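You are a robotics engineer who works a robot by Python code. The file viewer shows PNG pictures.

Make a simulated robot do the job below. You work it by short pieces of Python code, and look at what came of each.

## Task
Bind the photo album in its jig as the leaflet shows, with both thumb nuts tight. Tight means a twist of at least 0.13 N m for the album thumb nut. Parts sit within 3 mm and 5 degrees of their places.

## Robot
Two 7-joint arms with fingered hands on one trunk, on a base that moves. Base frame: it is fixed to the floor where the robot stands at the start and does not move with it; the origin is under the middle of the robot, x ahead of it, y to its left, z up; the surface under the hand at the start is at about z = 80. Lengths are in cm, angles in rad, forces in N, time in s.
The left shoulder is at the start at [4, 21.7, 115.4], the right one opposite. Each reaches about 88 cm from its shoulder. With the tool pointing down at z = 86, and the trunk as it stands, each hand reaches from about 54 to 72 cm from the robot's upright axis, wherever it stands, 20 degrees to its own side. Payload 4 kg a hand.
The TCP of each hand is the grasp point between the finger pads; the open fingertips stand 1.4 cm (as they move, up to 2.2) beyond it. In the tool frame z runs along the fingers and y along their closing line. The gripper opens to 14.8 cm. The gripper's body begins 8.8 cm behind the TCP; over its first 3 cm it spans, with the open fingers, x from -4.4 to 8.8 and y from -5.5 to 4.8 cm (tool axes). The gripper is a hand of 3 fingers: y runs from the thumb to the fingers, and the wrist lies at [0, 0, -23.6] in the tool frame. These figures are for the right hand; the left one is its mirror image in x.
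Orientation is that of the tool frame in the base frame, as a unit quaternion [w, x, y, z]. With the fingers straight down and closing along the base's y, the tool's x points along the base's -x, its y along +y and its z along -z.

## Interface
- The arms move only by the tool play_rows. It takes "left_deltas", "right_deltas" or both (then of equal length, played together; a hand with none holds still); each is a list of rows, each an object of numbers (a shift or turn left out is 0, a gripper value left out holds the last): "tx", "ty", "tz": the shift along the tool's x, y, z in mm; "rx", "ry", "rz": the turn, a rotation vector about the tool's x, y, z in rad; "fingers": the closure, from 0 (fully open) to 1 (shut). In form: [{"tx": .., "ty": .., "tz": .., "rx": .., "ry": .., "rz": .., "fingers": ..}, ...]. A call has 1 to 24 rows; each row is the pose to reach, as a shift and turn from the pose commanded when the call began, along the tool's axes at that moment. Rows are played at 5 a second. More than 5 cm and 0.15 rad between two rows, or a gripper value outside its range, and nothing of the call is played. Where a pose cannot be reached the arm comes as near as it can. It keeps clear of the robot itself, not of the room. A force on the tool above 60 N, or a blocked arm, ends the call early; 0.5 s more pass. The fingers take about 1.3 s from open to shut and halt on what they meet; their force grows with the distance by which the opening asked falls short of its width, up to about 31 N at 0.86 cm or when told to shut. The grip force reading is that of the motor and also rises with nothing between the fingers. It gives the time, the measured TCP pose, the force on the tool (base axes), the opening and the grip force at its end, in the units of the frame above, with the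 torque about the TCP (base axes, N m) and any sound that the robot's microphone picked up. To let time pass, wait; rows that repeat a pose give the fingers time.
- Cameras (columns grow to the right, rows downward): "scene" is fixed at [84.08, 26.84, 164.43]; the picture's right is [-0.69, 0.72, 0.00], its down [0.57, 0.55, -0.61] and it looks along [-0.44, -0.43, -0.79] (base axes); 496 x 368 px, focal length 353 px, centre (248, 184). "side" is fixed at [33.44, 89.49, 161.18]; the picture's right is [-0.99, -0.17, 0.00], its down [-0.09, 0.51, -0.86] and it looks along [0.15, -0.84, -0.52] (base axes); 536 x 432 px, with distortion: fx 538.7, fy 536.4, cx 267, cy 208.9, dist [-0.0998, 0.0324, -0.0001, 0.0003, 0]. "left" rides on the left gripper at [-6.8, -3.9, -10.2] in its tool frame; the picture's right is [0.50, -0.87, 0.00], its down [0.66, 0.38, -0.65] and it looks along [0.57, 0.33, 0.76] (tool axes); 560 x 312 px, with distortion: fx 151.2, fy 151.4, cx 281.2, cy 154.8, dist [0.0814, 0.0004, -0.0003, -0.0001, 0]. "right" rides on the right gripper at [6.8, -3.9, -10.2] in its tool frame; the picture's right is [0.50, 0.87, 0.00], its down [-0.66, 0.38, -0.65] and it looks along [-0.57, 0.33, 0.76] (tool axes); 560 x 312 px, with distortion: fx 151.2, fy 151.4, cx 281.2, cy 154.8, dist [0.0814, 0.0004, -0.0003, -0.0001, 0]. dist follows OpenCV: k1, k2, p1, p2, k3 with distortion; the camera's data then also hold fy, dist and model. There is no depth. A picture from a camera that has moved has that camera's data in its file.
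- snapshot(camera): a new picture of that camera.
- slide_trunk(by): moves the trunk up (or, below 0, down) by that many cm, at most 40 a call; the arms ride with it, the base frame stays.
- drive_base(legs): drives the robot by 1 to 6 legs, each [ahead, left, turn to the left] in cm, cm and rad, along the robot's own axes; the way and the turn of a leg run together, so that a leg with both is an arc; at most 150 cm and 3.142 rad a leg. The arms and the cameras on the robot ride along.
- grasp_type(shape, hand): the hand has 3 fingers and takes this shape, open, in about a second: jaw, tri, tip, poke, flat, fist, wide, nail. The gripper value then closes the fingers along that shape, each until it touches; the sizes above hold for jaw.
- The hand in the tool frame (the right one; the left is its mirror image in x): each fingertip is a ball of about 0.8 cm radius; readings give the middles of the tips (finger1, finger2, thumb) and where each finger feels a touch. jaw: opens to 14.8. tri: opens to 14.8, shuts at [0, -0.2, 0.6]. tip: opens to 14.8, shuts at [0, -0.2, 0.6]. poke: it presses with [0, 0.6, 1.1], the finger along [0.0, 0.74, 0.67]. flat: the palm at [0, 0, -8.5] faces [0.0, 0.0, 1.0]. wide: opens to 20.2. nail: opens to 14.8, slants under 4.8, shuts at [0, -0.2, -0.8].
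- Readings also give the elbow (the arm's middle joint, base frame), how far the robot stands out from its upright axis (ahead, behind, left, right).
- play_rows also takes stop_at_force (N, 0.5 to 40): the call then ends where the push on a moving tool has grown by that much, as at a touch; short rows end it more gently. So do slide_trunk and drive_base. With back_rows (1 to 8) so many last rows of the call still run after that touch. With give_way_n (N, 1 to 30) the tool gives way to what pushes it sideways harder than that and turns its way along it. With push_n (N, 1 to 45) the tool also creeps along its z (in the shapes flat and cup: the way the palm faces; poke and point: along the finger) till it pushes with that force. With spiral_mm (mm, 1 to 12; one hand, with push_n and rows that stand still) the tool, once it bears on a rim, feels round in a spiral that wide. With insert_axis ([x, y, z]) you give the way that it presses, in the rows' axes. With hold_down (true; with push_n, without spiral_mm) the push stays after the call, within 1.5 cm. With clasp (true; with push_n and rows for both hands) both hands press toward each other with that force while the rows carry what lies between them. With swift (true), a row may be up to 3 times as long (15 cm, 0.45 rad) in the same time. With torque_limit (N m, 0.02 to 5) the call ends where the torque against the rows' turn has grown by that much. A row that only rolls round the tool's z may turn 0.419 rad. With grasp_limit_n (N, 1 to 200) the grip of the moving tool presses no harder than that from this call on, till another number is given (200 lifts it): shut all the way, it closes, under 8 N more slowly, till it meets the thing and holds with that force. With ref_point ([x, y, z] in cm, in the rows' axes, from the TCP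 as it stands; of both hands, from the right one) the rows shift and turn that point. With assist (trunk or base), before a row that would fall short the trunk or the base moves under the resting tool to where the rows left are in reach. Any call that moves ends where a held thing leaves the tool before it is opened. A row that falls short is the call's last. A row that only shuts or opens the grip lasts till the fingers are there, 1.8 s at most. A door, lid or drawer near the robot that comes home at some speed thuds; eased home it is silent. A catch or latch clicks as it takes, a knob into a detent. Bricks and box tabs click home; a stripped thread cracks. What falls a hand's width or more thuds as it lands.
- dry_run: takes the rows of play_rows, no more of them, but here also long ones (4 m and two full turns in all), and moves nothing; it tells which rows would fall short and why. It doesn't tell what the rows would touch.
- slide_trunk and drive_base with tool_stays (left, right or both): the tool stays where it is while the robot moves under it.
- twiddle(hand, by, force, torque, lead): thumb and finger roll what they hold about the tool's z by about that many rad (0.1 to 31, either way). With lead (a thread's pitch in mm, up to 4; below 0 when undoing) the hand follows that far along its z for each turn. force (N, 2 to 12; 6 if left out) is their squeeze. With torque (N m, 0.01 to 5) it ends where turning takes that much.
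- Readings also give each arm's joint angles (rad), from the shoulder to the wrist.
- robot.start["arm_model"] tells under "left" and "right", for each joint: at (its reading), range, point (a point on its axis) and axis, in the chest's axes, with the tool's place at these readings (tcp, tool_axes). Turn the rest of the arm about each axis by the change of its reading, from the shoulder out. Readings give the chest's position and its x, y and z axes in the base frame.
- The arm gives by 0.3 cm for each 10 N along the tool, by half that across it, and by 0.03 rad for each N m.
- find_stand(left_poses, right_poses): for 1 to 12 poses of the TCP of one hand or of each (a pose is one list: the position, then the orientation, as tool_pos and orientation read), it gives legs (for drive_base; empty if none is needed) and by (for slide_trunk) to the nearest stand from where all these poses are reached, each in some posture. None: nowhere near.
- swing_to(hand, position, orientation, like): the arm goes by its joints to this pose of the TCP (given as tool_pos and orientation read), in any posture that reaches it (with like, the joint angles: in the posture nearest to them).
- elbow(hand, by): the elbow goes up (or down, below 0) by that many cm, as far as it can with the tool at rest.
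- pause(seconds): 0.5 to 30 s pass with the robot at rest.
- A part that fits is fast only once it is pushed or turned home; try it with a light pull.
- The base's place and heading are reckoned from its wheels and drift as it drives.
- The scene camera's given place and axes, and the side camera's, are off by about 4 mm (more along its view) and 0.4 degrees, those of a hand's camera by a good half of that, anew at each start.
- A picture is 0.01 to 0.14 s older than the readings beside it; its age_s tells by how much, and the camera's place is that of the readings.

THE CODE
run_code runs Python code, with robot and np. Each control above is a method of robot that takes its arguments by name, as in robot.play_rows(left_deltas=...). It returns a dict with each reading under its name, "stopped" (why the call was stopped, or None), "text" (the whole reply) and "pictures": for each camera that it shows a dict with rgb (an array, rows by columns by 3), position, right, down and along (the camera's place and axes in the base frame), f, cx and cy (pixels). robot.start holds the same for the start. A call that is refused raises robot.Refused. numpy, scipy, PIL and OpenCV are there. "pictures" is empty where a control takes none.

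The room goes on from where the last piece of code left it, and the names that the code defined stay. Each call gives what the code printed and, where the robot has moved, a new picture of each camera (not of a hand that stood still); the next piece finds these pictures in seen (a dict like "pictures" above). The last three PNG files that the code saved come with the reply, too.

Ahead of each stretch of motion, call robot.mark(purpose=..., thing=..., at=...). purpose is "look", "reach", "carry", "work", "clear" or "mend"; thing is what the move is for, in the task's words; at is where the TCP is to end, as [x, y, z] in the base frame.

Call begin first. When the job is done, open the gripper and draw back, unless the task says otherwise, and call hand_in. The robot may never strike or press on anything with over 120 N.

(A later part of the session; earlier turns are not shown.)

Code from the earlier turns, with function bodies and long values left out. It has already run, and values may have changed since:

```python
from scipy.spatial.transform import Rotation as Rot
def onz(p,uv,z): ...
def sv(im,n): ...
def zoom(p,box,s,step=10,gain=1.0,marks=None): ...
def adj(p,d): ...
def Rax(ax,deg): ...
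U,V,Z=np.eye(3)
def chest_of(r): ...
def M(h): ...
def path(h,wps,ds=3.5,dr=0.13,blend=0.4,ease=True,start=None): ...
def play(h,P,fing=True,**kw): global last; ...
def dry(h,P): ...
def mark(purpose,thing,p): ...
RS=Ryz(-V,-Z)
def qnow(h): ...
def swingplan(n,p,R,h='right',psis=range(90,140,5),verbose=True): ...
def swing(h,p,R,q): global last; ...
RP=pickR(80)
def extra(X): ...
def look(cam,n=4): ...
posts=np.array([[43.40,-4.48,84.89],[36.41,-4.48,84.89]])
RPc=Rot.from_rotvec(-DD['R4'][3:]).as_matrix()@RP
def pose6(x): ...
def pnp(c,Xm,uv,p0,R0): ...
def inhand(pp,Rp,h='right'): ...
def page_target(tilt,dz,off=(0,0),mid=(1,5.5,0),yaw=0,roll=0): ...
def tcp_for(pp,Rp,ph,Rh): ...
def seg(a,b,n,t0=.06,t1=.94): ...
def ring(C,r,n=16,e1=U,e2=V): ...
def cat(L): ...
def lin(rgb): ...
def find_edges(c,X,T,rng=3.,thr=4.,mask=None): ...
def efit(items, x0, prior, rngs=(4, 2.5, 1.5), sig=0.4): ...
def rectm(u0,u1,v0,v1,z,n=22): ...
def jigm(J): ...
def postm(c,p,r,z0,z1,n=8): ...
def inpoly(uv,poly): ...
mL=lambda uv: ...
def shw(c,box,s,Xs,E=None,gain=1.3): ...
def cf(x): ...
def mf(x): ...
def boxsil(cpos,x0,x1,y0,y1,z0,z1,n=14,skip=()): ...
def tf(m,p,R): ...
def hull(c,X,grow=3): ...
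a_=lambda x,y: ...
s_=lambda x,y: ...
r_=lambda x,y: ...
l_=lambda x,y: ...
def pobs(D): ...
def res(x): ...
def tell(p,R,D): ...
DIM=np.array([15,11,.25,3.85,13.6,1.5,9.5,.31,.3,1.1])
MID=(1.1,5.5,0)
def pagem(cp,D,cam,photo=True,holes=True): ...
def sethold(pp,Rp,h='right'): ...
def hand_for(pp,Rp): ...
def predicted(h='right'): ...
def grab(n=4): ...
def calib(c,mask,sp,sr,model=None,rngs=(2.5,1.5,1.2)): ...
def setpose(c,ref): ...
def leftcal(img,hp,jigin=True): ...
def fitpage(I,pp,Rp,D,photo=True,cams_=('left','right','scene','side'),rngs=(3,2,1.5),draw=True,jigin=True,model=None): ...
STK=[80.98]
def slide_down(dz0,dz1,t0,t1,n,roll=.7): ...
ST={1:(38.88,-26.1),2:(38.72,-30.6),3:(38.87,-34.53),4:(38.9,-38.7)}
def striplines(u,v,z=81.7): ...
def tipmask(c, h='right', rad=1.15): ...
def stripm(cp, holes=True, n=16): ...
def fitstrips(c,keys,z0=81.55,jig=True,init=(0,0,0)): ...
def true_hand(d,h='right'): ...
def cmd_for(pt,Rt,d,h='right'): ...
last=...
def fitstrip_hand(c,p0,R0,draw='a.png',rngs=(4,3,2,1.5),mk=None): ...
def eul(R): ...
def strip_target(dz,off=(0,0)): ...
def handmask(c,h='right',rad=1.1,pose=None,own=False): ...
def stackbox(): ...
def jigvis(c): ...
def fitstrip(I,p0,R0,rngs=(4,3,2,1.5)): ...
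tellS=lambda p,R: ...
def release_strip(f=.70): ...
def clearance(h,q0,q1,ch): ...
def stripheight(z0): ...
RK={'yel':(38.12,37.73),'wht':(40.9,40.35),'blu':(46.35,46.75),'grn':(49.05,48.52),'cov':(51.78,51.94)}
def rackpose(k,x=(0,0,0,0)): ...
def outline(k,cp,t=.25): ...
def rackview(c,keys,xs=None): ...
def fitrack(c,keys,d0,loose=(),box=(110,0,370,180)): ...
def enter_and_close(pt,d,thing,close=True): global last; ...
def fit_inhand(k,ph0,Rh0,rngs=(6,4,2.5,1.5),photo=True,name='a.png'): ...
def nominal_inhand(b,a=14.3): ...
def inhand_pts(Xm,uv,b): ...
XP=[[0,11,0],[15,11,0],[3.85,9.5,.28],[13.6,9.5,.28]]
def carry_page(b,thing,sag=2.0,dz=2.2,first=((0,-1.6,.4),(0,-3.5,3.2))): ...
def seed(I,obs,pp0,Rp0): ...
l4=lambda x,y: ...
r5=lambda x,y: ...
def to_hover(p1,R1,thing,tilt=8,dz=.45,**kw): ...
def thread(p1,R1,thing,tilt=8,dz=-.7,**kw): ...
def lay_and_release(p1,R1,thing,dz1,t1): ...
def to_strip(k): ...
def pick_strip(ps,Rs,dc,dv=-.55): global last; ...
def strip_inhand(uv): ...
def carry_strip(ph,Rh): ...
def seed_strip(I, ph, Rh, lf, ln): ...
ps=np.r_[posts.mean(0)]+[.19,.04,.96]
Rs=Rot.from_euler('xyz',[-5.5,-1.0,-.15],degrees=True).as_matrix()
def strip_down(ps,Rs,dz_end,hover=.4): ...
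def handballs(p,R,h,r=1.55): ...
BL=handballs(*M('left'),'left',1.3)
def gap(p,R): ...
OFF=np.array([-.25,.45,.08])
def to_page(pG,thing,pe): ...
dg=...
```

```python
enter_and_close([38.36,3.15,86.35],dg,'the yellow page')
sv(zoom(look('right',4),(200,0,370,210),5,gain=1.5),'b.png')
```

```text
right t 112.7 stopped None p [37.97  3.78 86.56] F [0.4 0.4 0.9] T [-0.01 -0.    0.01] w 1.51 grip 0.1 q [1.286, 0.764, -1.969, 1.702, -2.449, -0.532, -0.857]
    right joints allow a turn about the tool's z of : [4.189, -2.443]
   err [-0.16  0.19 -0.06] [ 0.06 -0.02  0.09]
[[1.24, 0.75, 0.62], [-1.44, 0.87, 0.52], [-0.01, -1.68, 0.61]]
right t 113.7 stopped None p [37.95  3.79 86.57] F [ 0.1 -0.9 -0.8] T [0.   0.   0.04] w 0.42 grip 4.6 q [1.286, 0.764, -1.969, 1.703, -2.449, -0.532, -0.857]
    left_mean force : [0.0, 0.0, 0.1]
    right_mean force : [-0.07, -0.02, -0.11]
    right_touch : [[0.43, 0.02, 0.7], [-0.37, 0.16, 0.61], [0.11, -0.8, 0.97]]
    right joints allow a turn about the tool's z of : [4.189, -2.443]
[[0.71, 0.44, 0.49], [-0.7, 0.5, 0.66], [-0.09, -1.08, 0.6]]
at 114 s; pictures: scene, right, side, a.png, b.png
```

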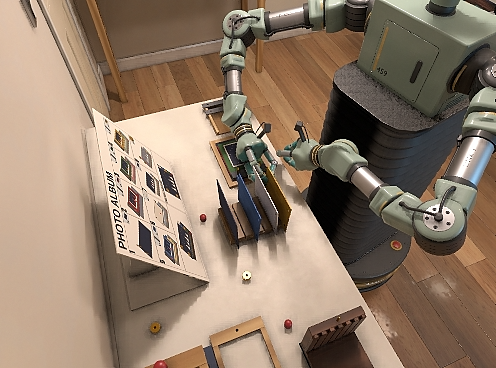

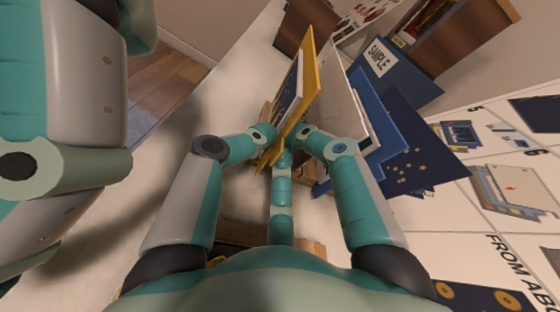

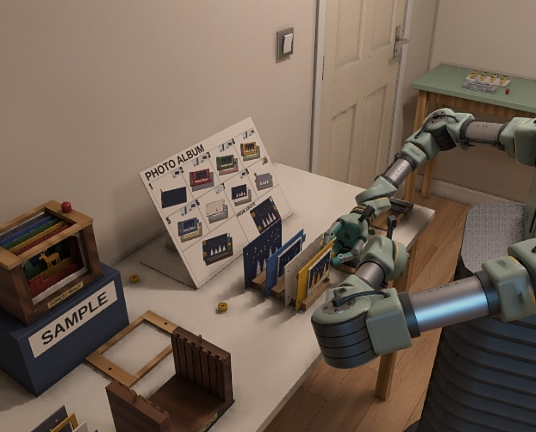

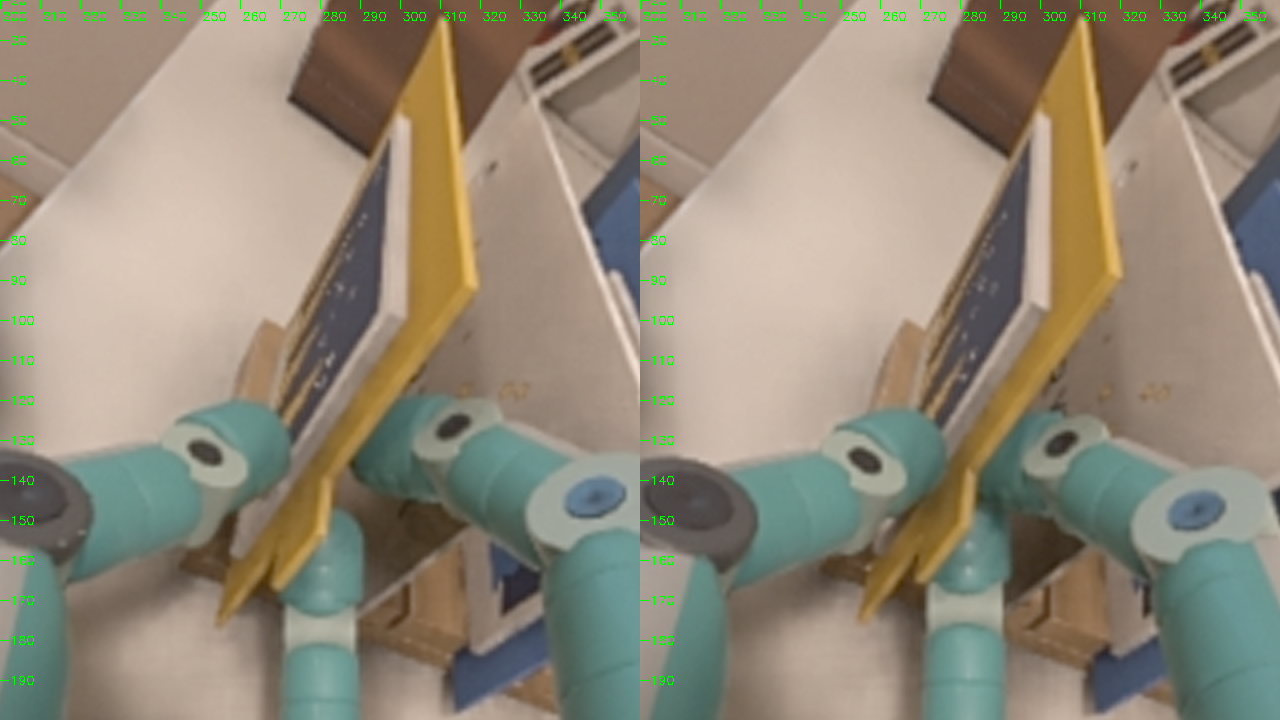

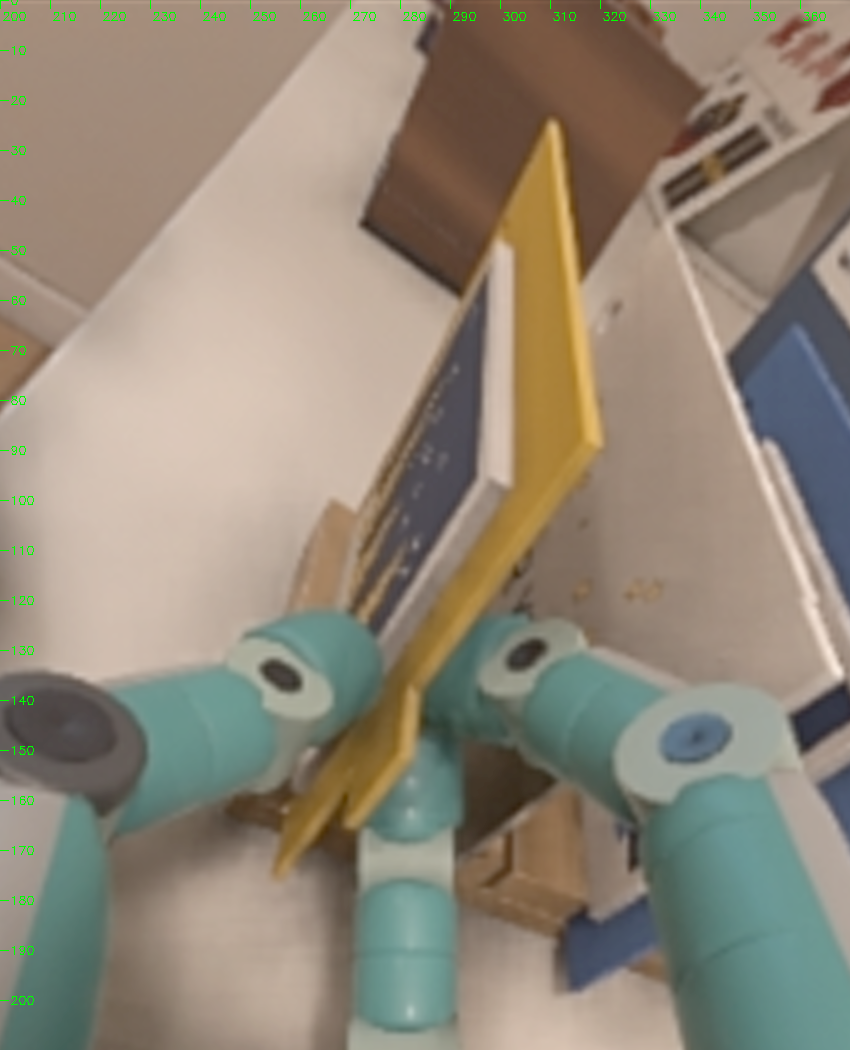

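```python
ph,Rh=inhand_pts(XP+[[15,0,0],[16.2,4.4,0],[16.2,6.6,0]],np.array([(553,120),(594,443),(503,243),(498,483),(277,878),(352,826),(408,752)])/5+[200,0],5.5)
ph,Rh=carry_page(5.3,'the yellow page',sag=4.5,dz=2.0)
I=grab(5)
sv(zoom(I['right'],(200,0,370,210),5,gain=1.5),'a.png'); sv(zoom(I['left'],(0,0,290,180),4,gain=1.3),'b.png')
```

```text
res [-0.2 -0.2 -0.4  0.5  0.3 -0.1  0.5 -0.2  0.   1.  -0.4 -0.3  0.2 -0.7]
grip point [14.27  5.45 -0.15] turn [2.9 0.1 0.1]
lowest page corner 86.3 24
dry: 24 every row is in reach
right t 119.1 stopped None p [ 39.84 -17.94  88.48] F [ 0.8 -0.3 -0.6] T [-0.02 -0.03  0.02] w 0.38 grip 31.0 q [1.464, 1.035, -2.278, 1.408, -2.403, -1.367, 1.138]
    right_touch : [None, None, [0.04, -0.41, 0.49]]
    right joints allow a turn about the tool's z of : [1.92, -4.363]
   err [ 0.24 -0.16 -0.11] [ 0.02 -0.28  0.12]
[[0.53, 0.4, 0.54], [-0.46, 0.35, 0.45], [-0.05, -0.76, 0.39]]
at 119 s; pictures: scene, right, side, a.png, b.png
```

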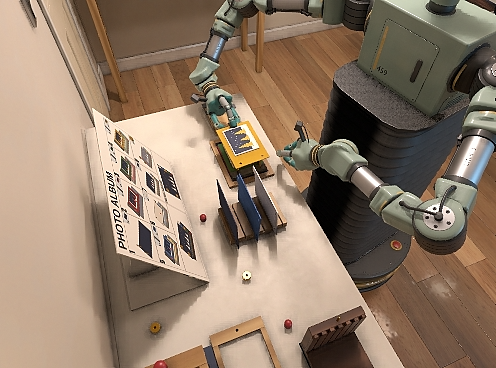

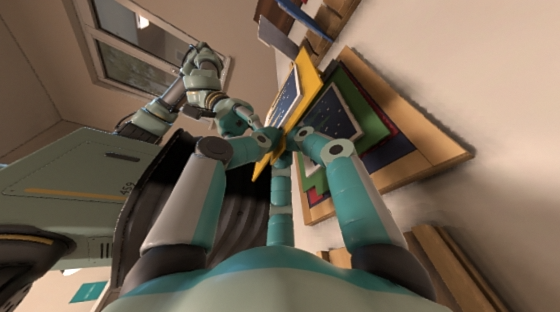

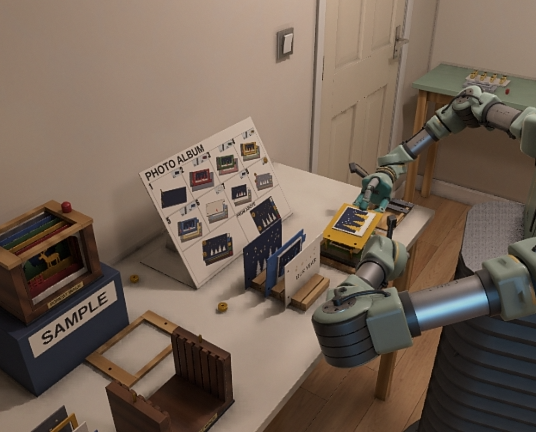

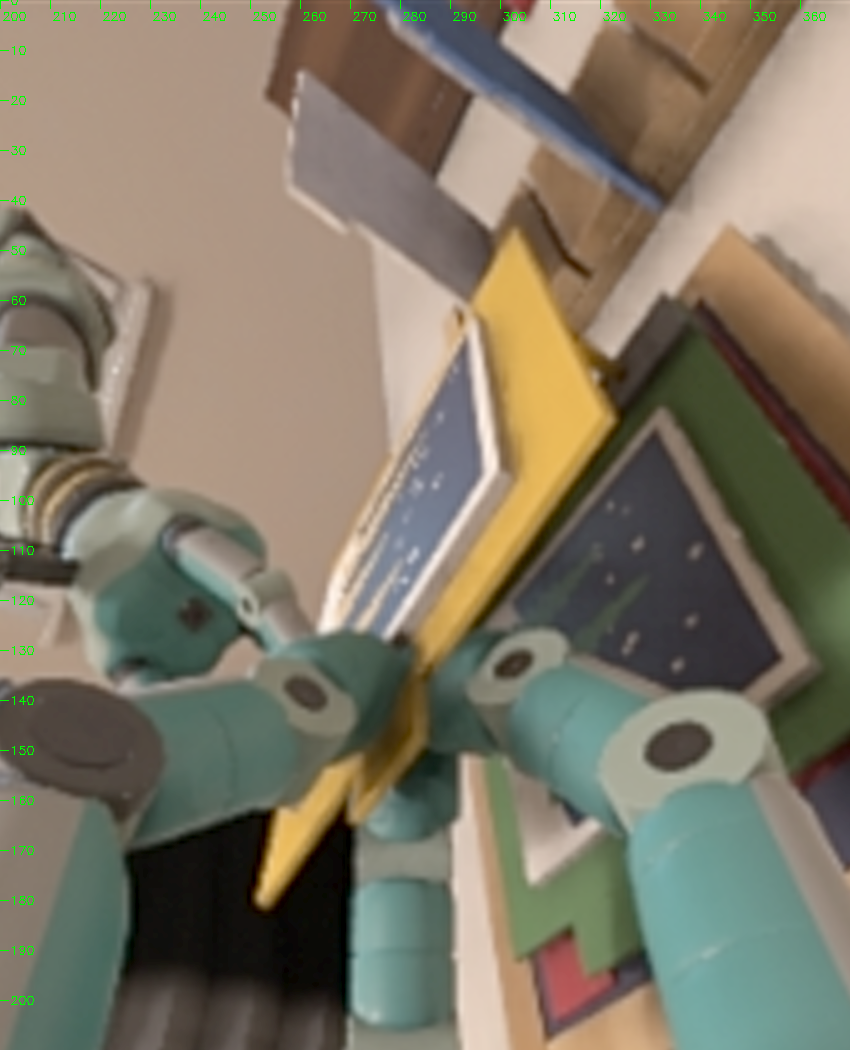

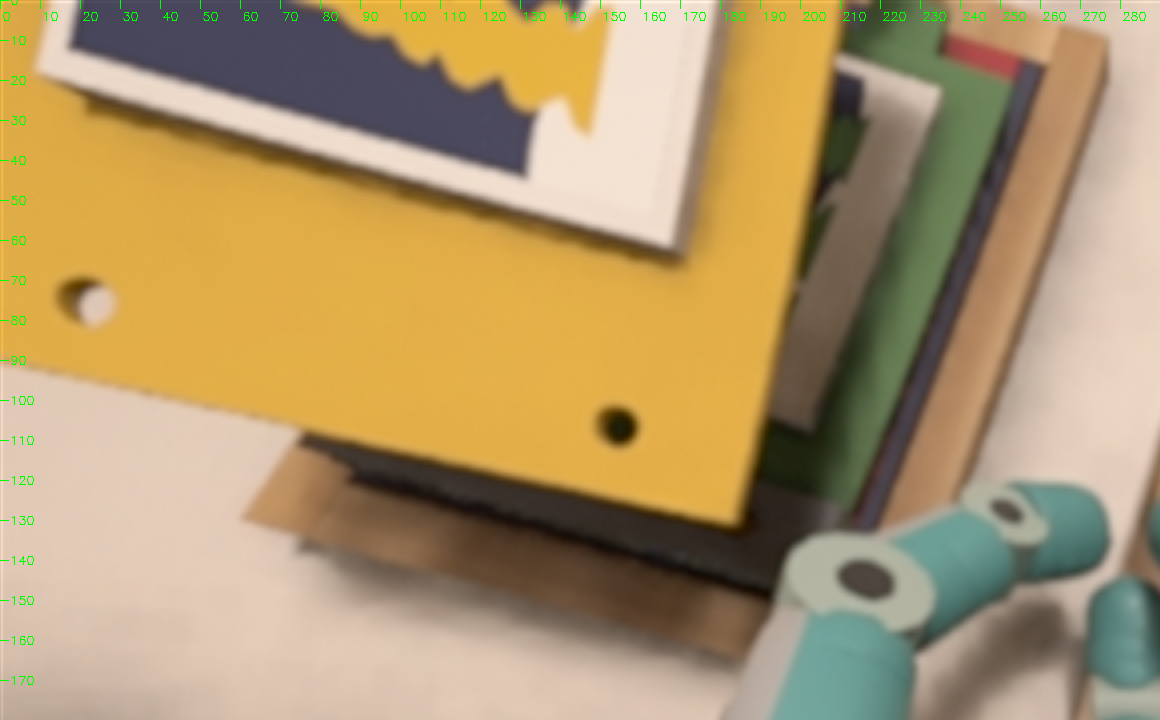

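```python
pr,Rr=M('right')
p1,R1=seed(I,{'left':[((1.1,2,.125),l4(616,426)),((1.1,9,.125),l4(86,301)),((0,0,.125),l4(742,527)),((3.85,1.5,.435),l4(675,249)),((3.85,9.5,.435),l4(36,70))],
 'right':[((0,11,0),r5(515,228)),((15,11,-.1),r5(617,420)),((3.85,9.5,.4),r5(471,313)),((13.6,9.5,.4),r5(498,470)),((15,0,0),r5(262,908))]},pr+Rr@ph,Rr@Rh)
tell(p1,R1,DIM)
p1,R1,C=fitpage(I,p1,R1,DIM,draw=False)
dz=(p1+R1@MID)-posts.mean(0)
if np.abs(dz[:2]).max()<1.5 and 1<dz[2]<3: p1,R1,C=to_hover(p1,R1,'the yellow page')
```

```text
seed res [ 1.4  0.1 -0.9 -0.4 -1.  -0.7  0.3  0.   0.1  1.  -0.1  0.  -0.5  0.1  0.9  0.2  0.6 -0.3 -0.5  0. ]
holes - tips (far, near): [[-0.91, 0.2, 1.74], [-0.91, -0.34, 1.74]] tilt 8.8 roll -0.0 yaw 4.3
left cal [ 0.01 -0.01  0.02] [-0.01 -0.02  0.05] 33 0.15 tips [[56.8, 88.1], [161.7, 119.8]]
fit n 305 med 0.19 inl 0.83 dR [-0.15  1.07 -0.71] [0.21 0.72 0.07]
holes - tips (far, near): [[-0.82, 0.18, 1.67], [-0.83, -0.36, 1.74]] tilt 8.5 roll 0.5 yaw 4.3
right t 120.4 stopped None p [ 39.67 -17.96  87.05] F [0.4 0.2 0.4] T [-0.04  0.02 -0.01] w 0.38 grip 30.7 q [1.419, 1.063, -2.262, 1.459, -2.379, -1.272, 1.026]
    right_touch : [None, None, [-0.05, -0.43, 0.5]]
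    right joints allow a turn about the tool's z of : [2.094, -4.363]
   err [ 0.03 -0.08 -0.05] [-0.15  0.03  0.02]
holes - tips (far, near): [[0.03, -0.07, 0.37], [0.01, -0.09, 0.37]] tilt 8.1 roll 0.0 yaw 0.0
left cal [0.01 0.02 0.03] [-0.02 -0.    0.02] 34 0.07 tips [[57.0, 87.9], [161.9, 119.5]]
fit n 325 med 0.2 inl 0.82 dR [-0.02 -0.31  0.12] [ 0.07  0.68 -0.16]
holes - tips (far, near): [[-0.07, -0.03, 0.42], [-0.09, -0.03, 0.46]] tilt 8.2 roll 0.3 yaw -0.1
at 120 s; pictures: scene, right, side, a.png
```

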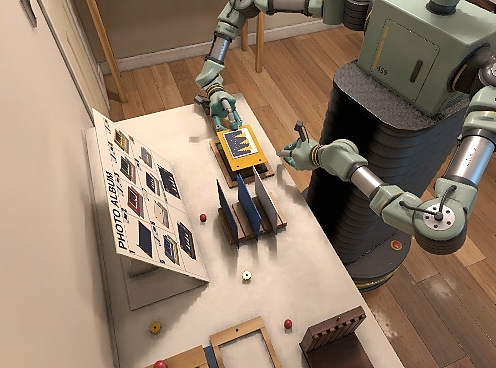

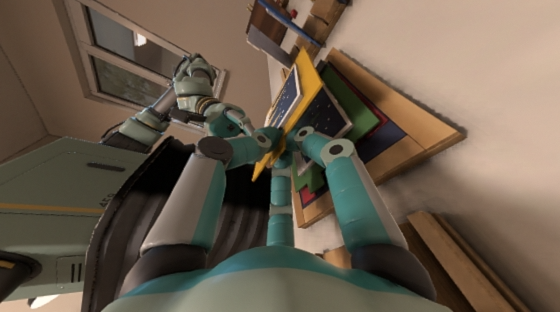

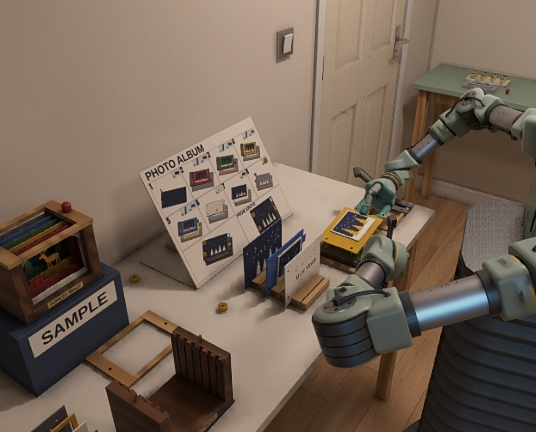

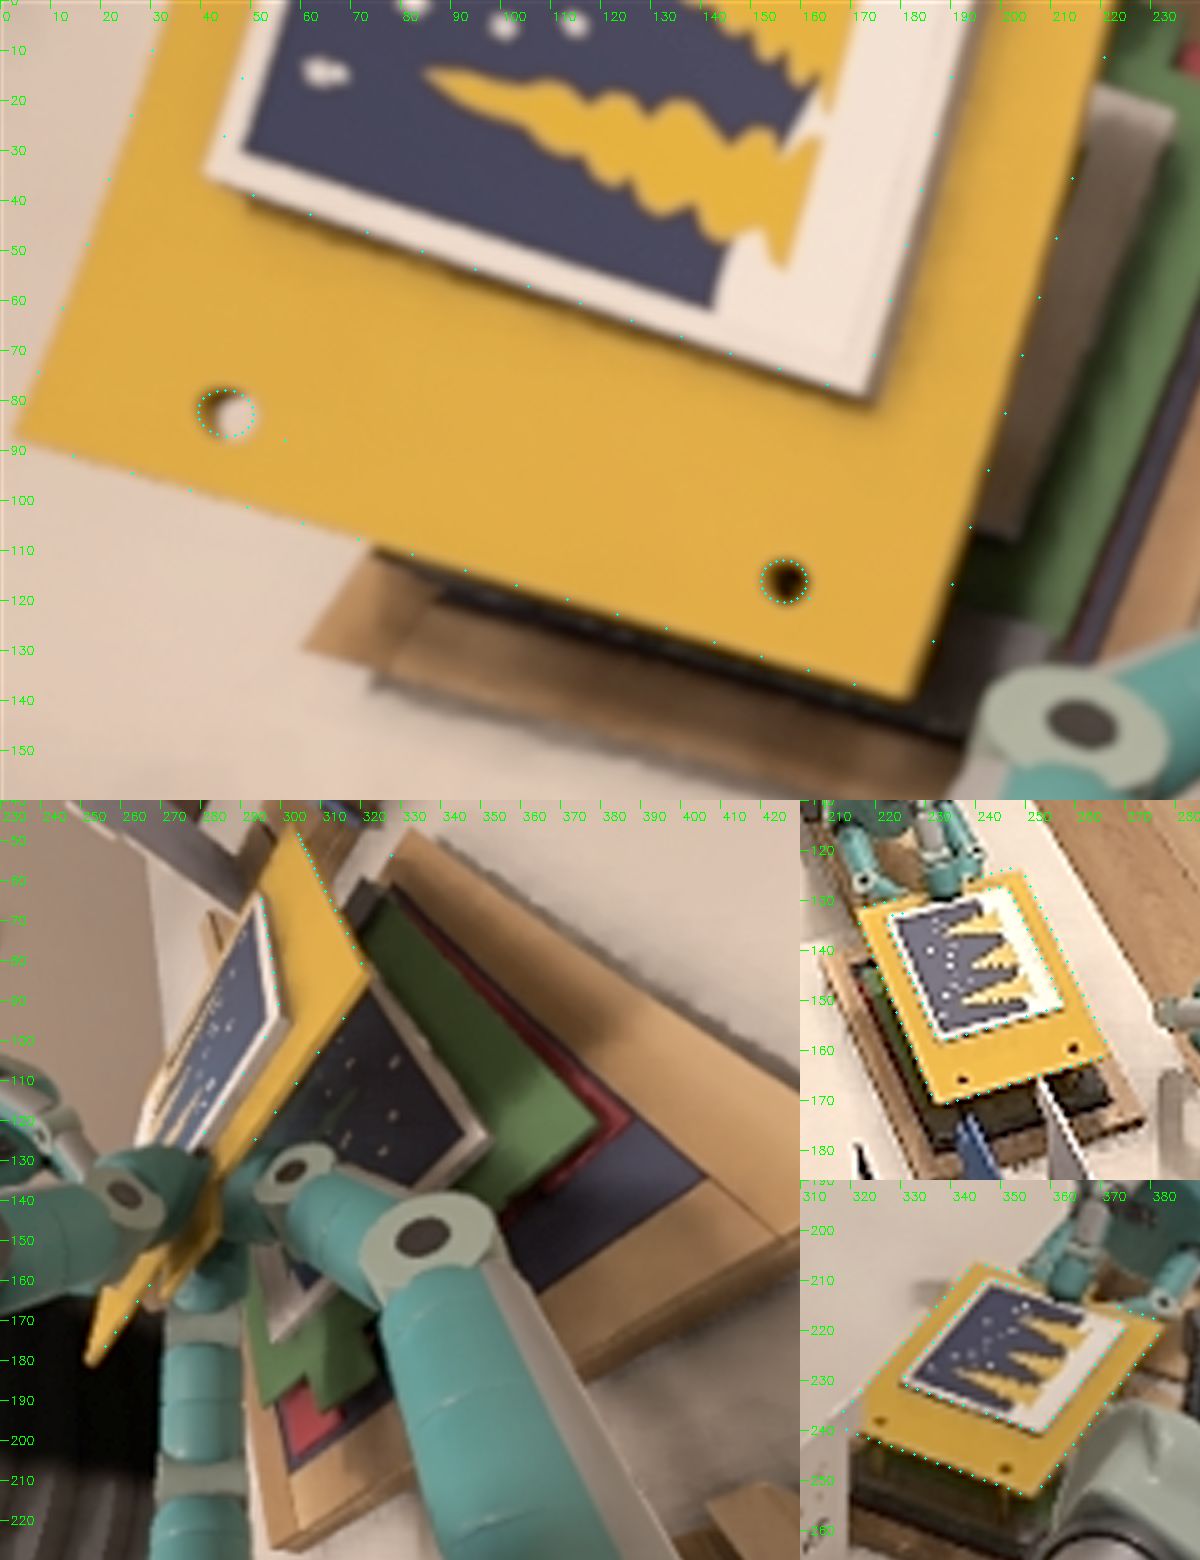

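```python
p1,R1,C=thread(p1+[.05,.02,0],R1,'the yellow page')
```

```text
right t 121.9 stopped None p [ 39.71 -17.93  86.2 ] F [ 0.7  0.1 -0.5] T [-0.    0.01 -0.06] w 0.38 grip 31.1 q [1.4, 1.052, -2.26, 1.442, -2.379, -1.271, 1.007]
    right_touch : [None, None, [0.02, -0.37, 0.56]]
    right joints allow a turn about the tool's z of : [2.094, -4.363]
   err [-0.01 -0.01  0.09] [ 0.15 -0.28 -0.34]
holes - tips (far, near): [[0.09, -0.02, -0.56], [0.07, 0.01, -0.59]] tilt 8.9 roll -0.3 yaw -0.3
left cal [0.02 0.03 0.02] [-0.01 -0.    0.01] 34 0.06 tips [[57.0, 87.9], [161.9, 119.5]]
fit n 324 med 0.21 inl 0.74 dR [-0.07 -0.24 -0.05] [0.19 0.32 0.06]
holes - tips (far, near): [[-0.0, -0.05, -0.56], [-0.03, -0.04, -0.53]] tilt 8.3 roll 0.2 yaw -0.2
at 122 s; pictures: scene, right, side, a.png
```

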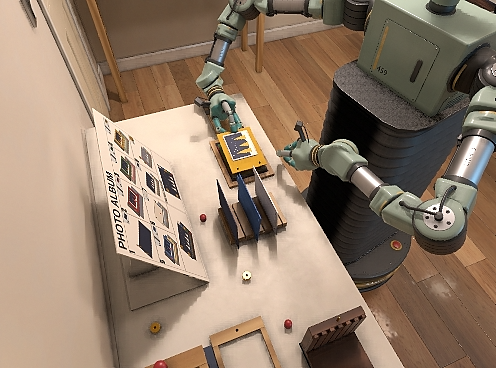

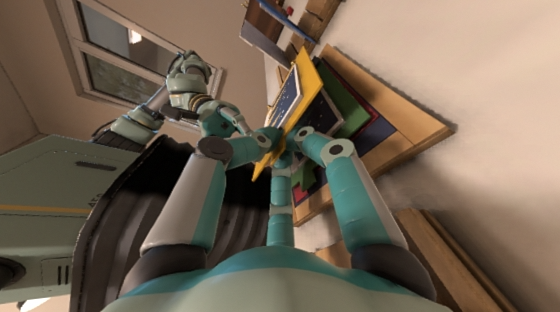

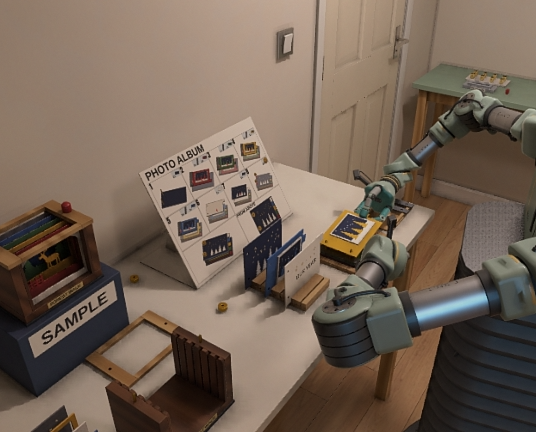

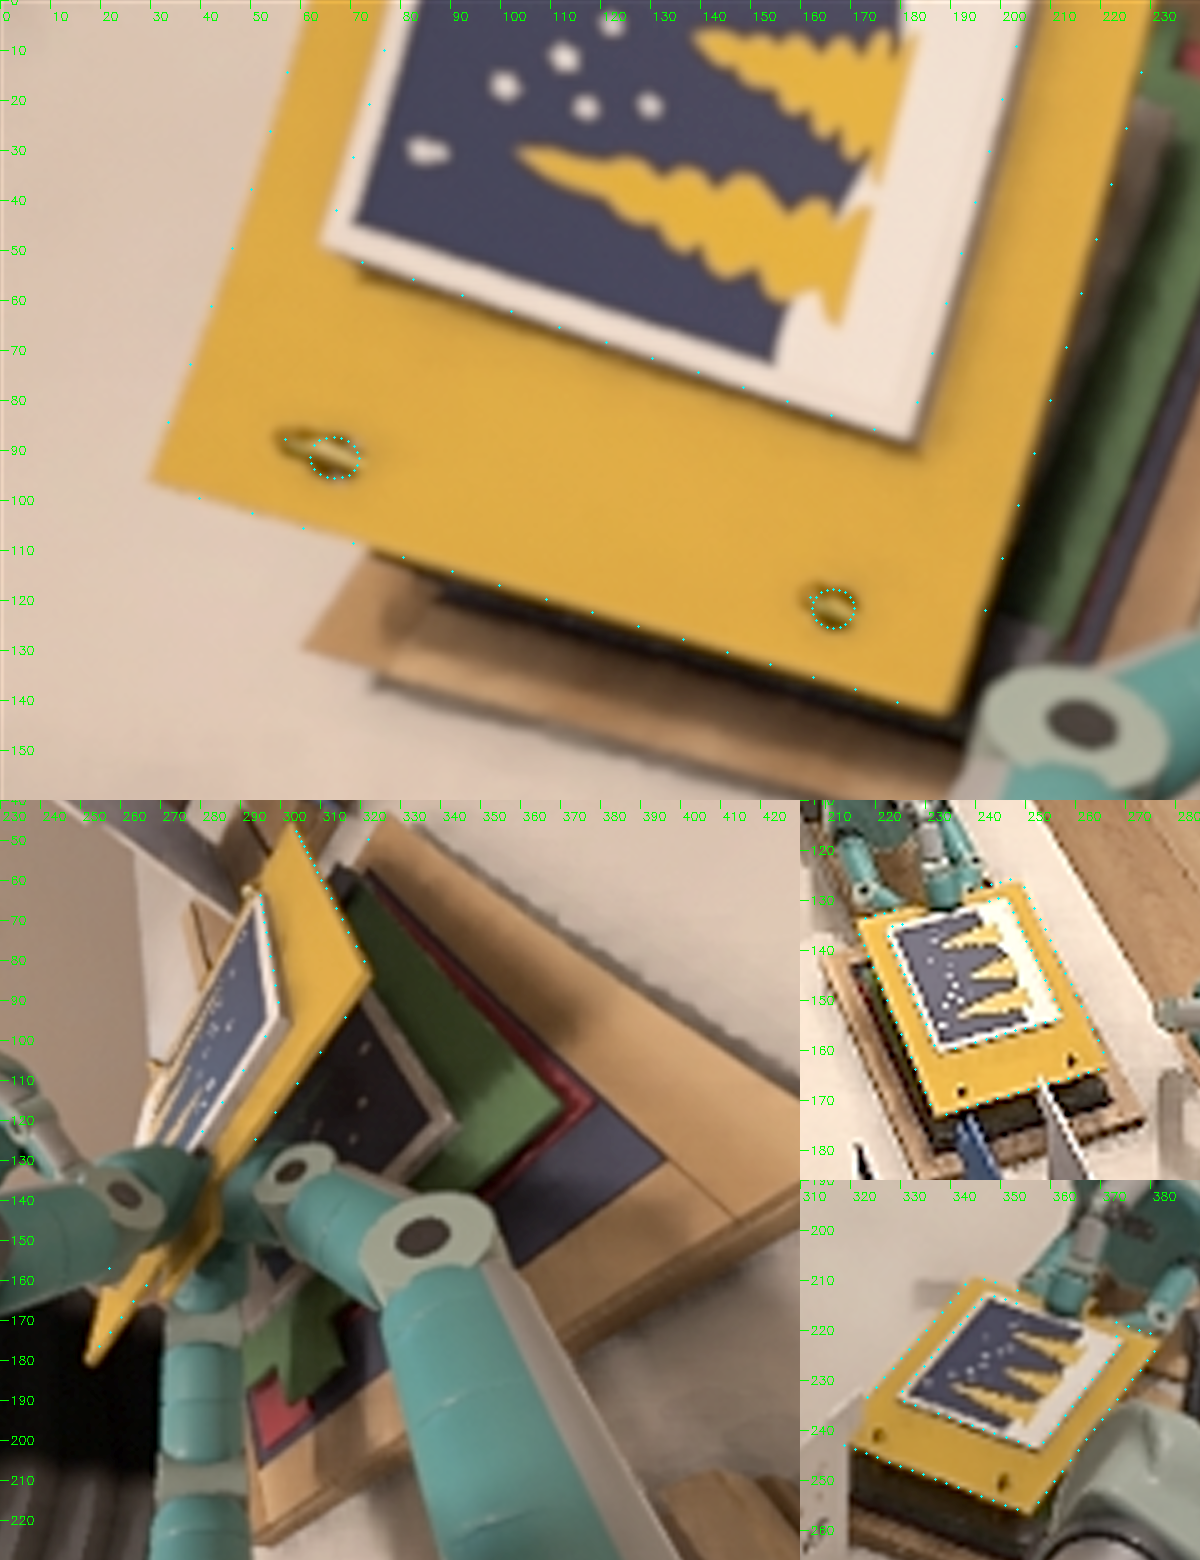

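```python
ST[3]=(38.95,-34.45); del ST[1],ST[2]
if lay_and_release(p1,R1,'the yellow page',-2.0,11):
    STK[0]=82.8
    out=to_strip(3)
```

```text
TCP [ 39.8 -17.8  85.4] palm [ 40. -27.  87.]
right t 123.1 stopped None p [ 39.79 -17.69  85.38] F [-0.3 -0.9 -1. ] T [-0.02  0.05 -0.03] w 0.39 grip 31.4 q [1.422, 1.044, -2.283, 1.447, -2.416, -1.225, 1.011]
    right_touch : [None, None, [-0.05, -0.45, 0.5]]
    right joints allow a turn about the tool's z of : [2.094, -4.189]
   err [0.   0.1  0.01] [-0.03  0.16  0.24]
right t 126.4 stopped None p [ 39.72 -23.05  90.78] F [-0.1 -0.3 -0.2] T [ 0.   -0.01  0.  ] w 4.26 grip 0.0 q [1.581, 1.183, -2.316, 1.471, -2.506, -1.332, 1.208]
    right joints allow a turn about the tool's z of : [1.745, -4.363]
   err [-0.22  0.05 -0.06] [-0.07  0.31 -0.03]
{'rack': np.float64(21.4), 'jig': np.float64(4.1), 'posts': np.float64(16.0), 'strips': np.float64(1.2), 'table': np.float64(2.8), 'leaf': np.float64(9.9), 'lhand': np.float64(16.7)}
right t 131.1 stopped None p [ 39.17 -35.01  87.07] F [-0.7  0.2  0.1] T [ 0.03  0.01 -0.01] w 4.25 grip 0.1 q [1.833, 1.218, -2.068, 1.895, -2.023, 1.55, -1.159]
[[2.52, 1.39, 0.61], [-2.48, 1.35, 0.59], [0.05, -2.95, 0.66]]
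109 0.28 0.8 cam [ 0.09 -0.57  0.19] [ 0.33 -1.08 -0.74]
3 [ 39.   -34.58  81.53] -1.99
4 [ 38.96 -39.03  81.53] -0.74
at 131 s; pictures: scene, right, side, b.png, a.png
```

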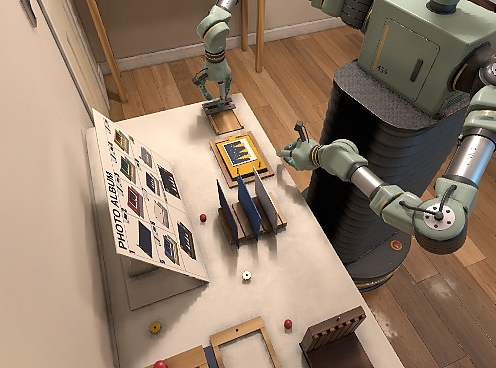

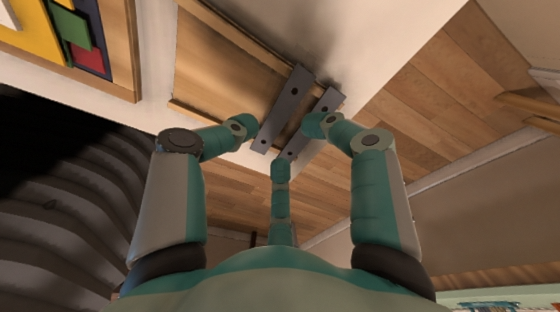

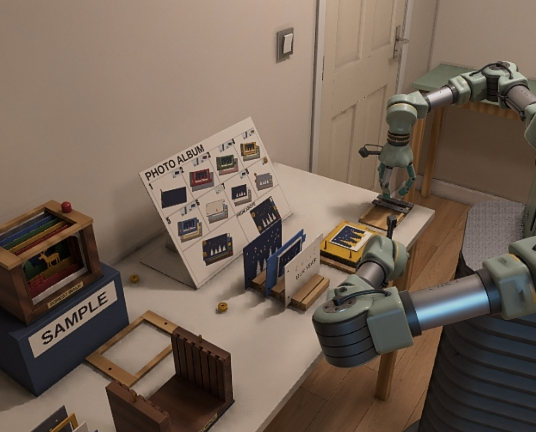

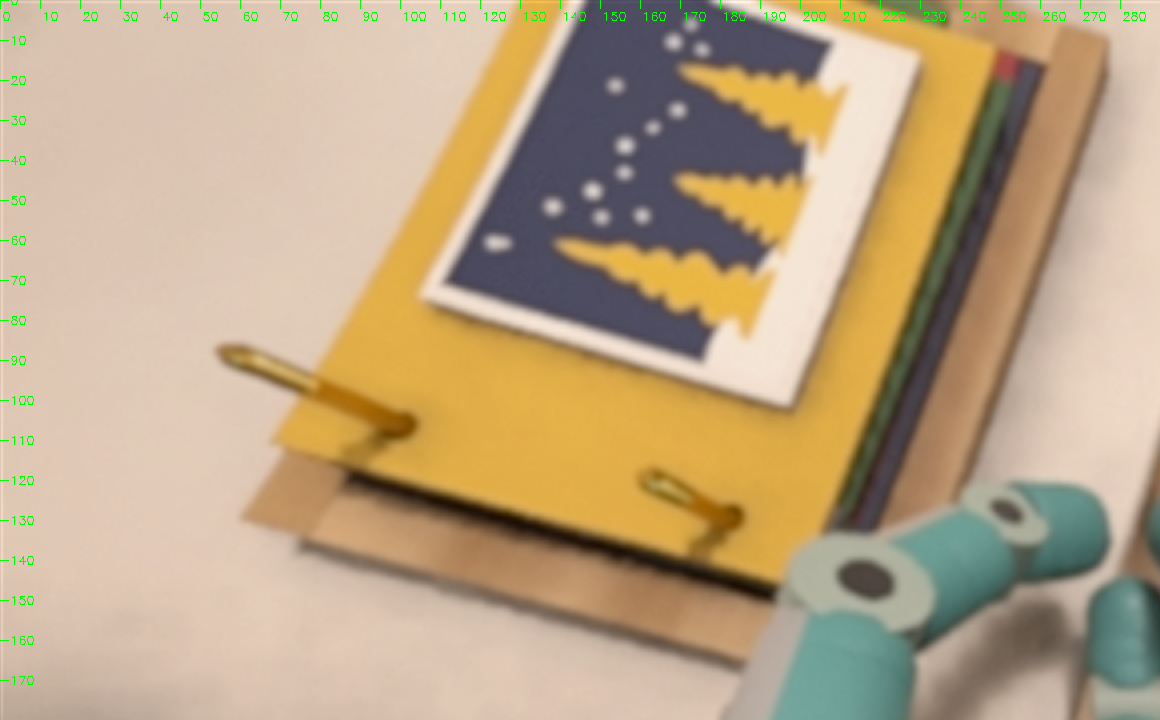

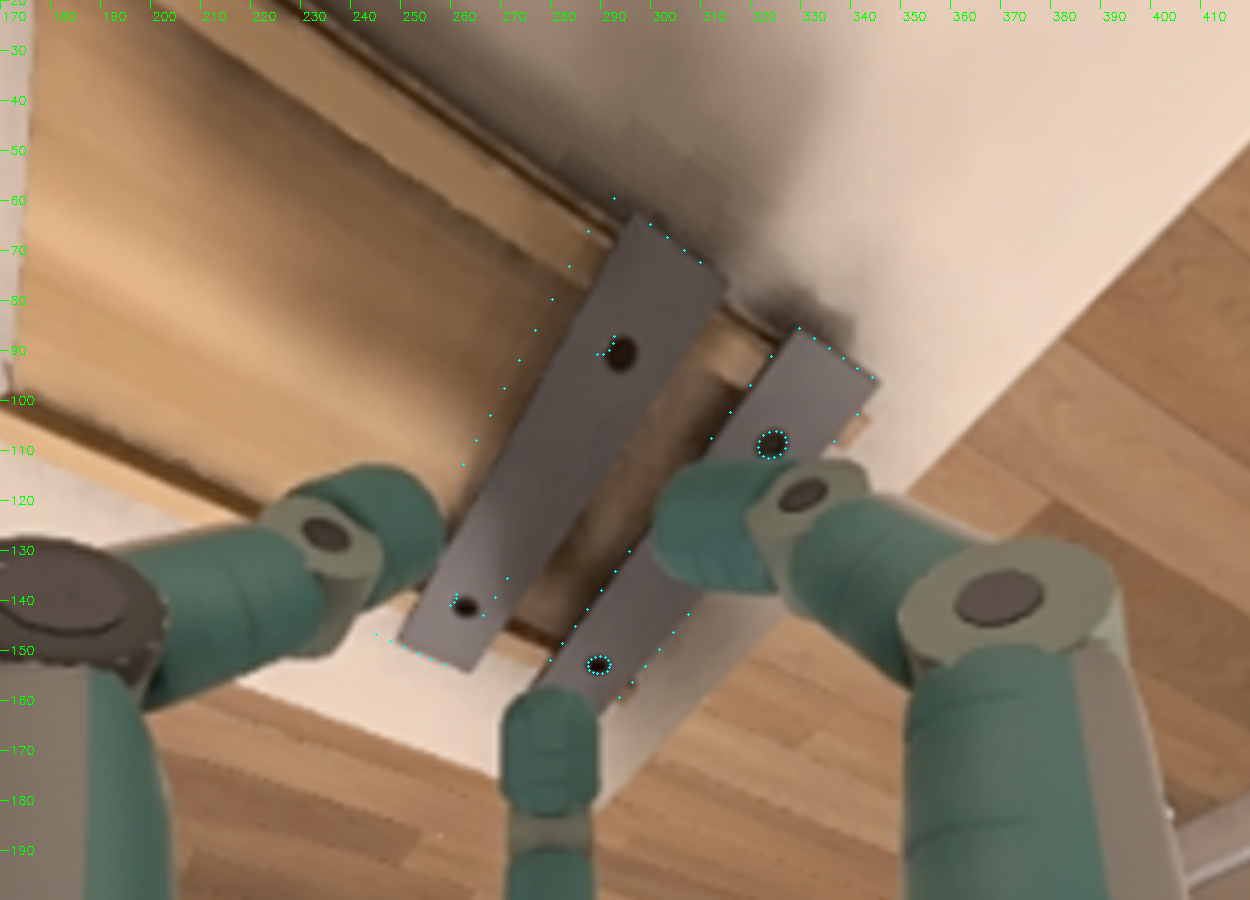

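```python
def strip_by_holes(c,d,f,n):
    c=adj(c,d); A,B=onz(c,f,81.72),onz(c,n,81.72); print('hole spacing',np.linalg.norm(A-B).round(2))
    p=(A+B)/2; p[2]=81.55; yaw=np.degrees(np.arctan2((A-B)[1],(A-B)[0])); print(p.round(2),round(yaw,1)); return p,Rax(Z,yaw)
s5=lambda x,y:(170+x/5,20+y/5)
c=look('right',2); d3=np.r_[.1,-.3,0,0,0,0]
s3=strip_by_holes(c,d3,s5(620,354),s5(465,607)); s4=strip_by_holes(c,d3,s5(773,443),s5(598,664))
dv=((s3[0][1]-1.1)+(s4[0][1]+1.1))/2+1.38-s3[0][1]; print(dv)
pick_strip(*s3,d3,dv)
```

```text
hole spacing 7.05
[ 38.72 -35.03  81.55] -0.4
hole spacing 7.06
[ 38.81 -38.89  81.55] 0.3
-0.5515683442401595
right t 133.7 stopped None p [ 38.78 -35.19  82.19] F [-0.9 -0.6 -0.1] T [-0.    0.01 -0.05] w 4.25 grip 0.1 q [1.705, 1.208, -2.07, 1.871, -2.044, 1.417, -1.094]
    right joints allow a turn about the tool's z of : [4.189, -1.92]
   err [-0.14  0.09 -0.04] [ 0.14 -0.09  0.19]
right t 134.9 stopped None p [ 38.76 -35.2   82.19] F [0.1 0.5 0.1] T [0.03 0.01 0.  ] w 2.89 grip 10.0 q [1.705, 1.21, -2.07, 1.869, -2.044, 1.417, -1.094]
    left_mean force : [0.03, -0.09, 0.14]
    right_mean force : [-0.19, 0.0, 0.12]
    right_touch : [[1.72, 0.43, 0.5], [-1.54, 0.43, 0.56], [0.04, -1.79, 0.49]]
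    right joints allow a turn about the tool's z of : [4.189, -1.92]
[[1.68, 0.94, 0.49], [-1.51, 1.01, 0.62], [0.01, -2.33, 0.6]]
right t 136.4 stopped None p [ 38.75 -35.18  85.41] F [ 0.5  0.4 -0.6] T [-0.01 -0.03 -0.04] w 2.69 grip 9.8 q [1.775, 1.229, -2.056, 1.897, -2.04, 1.508, -1.133]
    right_touch : [[0.98, 0.36, 0.32], [-0.93, 0.36, 0.47], [-0.01, -1.83, 0.54]]
    right joints allow a turn about the tool's z of : [4.189, -1.92]
   err [-0.01  0.02  0.22] [0. 0. 0.]
[[1.0, 0.89, 0.31], [-0.93, 0.92, 0.26], [0.01, -2.33, 0.6]]
at 136 s; pictures: scene, right, side, a.png
```

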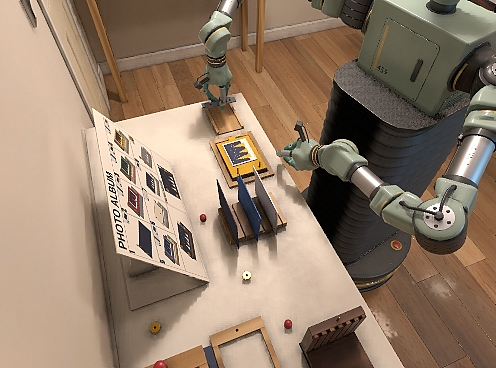

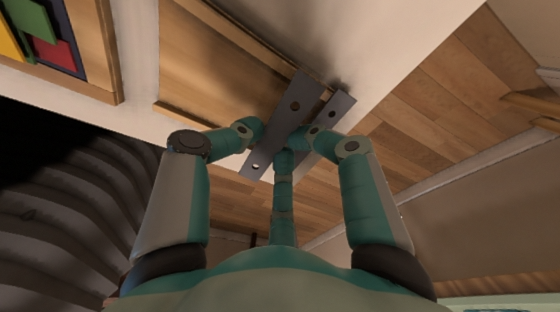

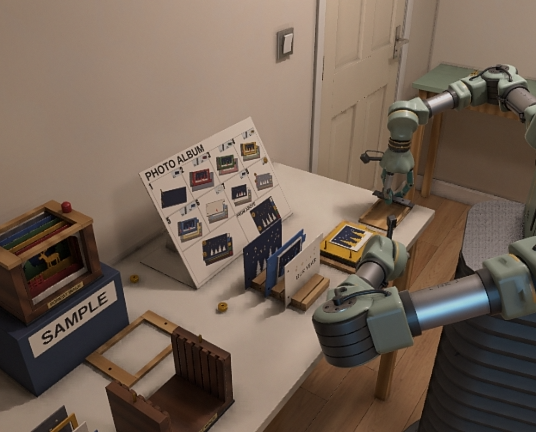

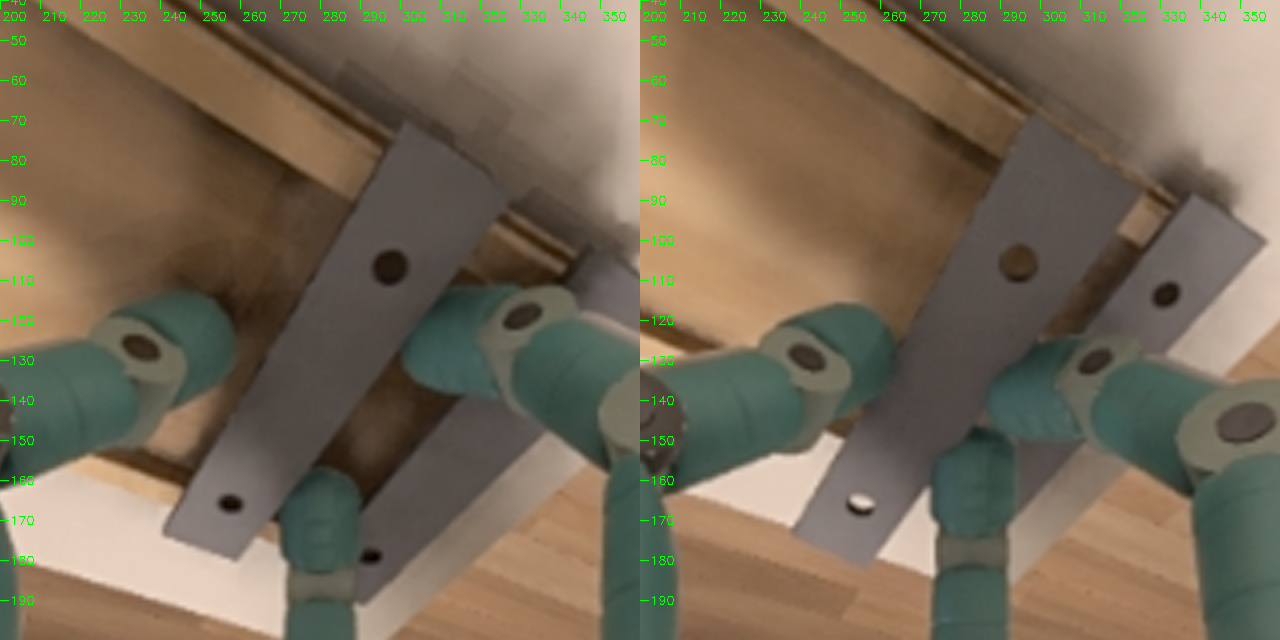

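```python
ph,Rh=strip_inhand((np.array([(1018,263),(860,504),(1032,112),(1143,188),(791,533),(866,568)])-[640,0])/4+[200,40])
def carry_strip(ph,Rh,dz=.75):
    e=Rot.from_matrix(RS@Rh).as_euler('xyz'); Rl=RS.T@Rot.from_euler('xyz',[0,e[1]*.7,e[2]]).as_matrix()
    pH,RH=tcp_for(*strip_target(dz),ph,Rl); pH=pH+[-.2,.28,.15]; print(pH)
    p0,_=M('right')
    P=path('right',[((39.5,p0[1]+4,89),RH),(pH+[0,-1,2.8],RH),(pH,RH)],ds=3)
    if dry('right',P):
        mark('carry','the spacer strip',pH); play('right',P); print(last['right_fingertips'])
    I={c:look(c,5) for c in ('left','right')}
    sv(np.vstack([zoom(I['left'],(0,50,200,140),7,gain=1.6),zoom(I['right'],(190,60,390,190),7,gain=1.6)]),'a.png')
    return I
DS=np.r_[.15,-.25,-.15,0,0,0]
I=carry_strip(ph,Rh)
```

```text
res [ 0.1 -0.5  0.2 -0.1 -0.2 -0.3 -0.   0.7 -0.3  0.2  0.3 -0.1]
[-0.11 -0.84  0.52] [-5.7  0.7 -0.3]
[39.815 -5.045 86.307]
dry: 13 every row is in reach
right t 140.2 stopped None p [39.96 -5.06 85.92] F [0.5 0.7 0.6] T [ 0.01 -0.    0.02] w 2.7 grip 9.5 q [1.651, 0.496, -1.876, 1.751, -2.011, 1.539, -0.567]
    right_touch : [[0.9, 0.28, 0.39], [-0.9, 0.37, 0.33], [-0.08, -1.82, 0.51]]
    right joints allow a turn about the tool's z of : [4.014, -2.443]
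   err [ 0.15 -0.01 -0.39] [-0.01  0.01 -0.16]
[[1.0, 0.89, 0.31], [-0.93, 0.92, 0.26], [0.01, -2.33, 0.6]]
at 140 s; pictures: scene, right, side, a.png
```

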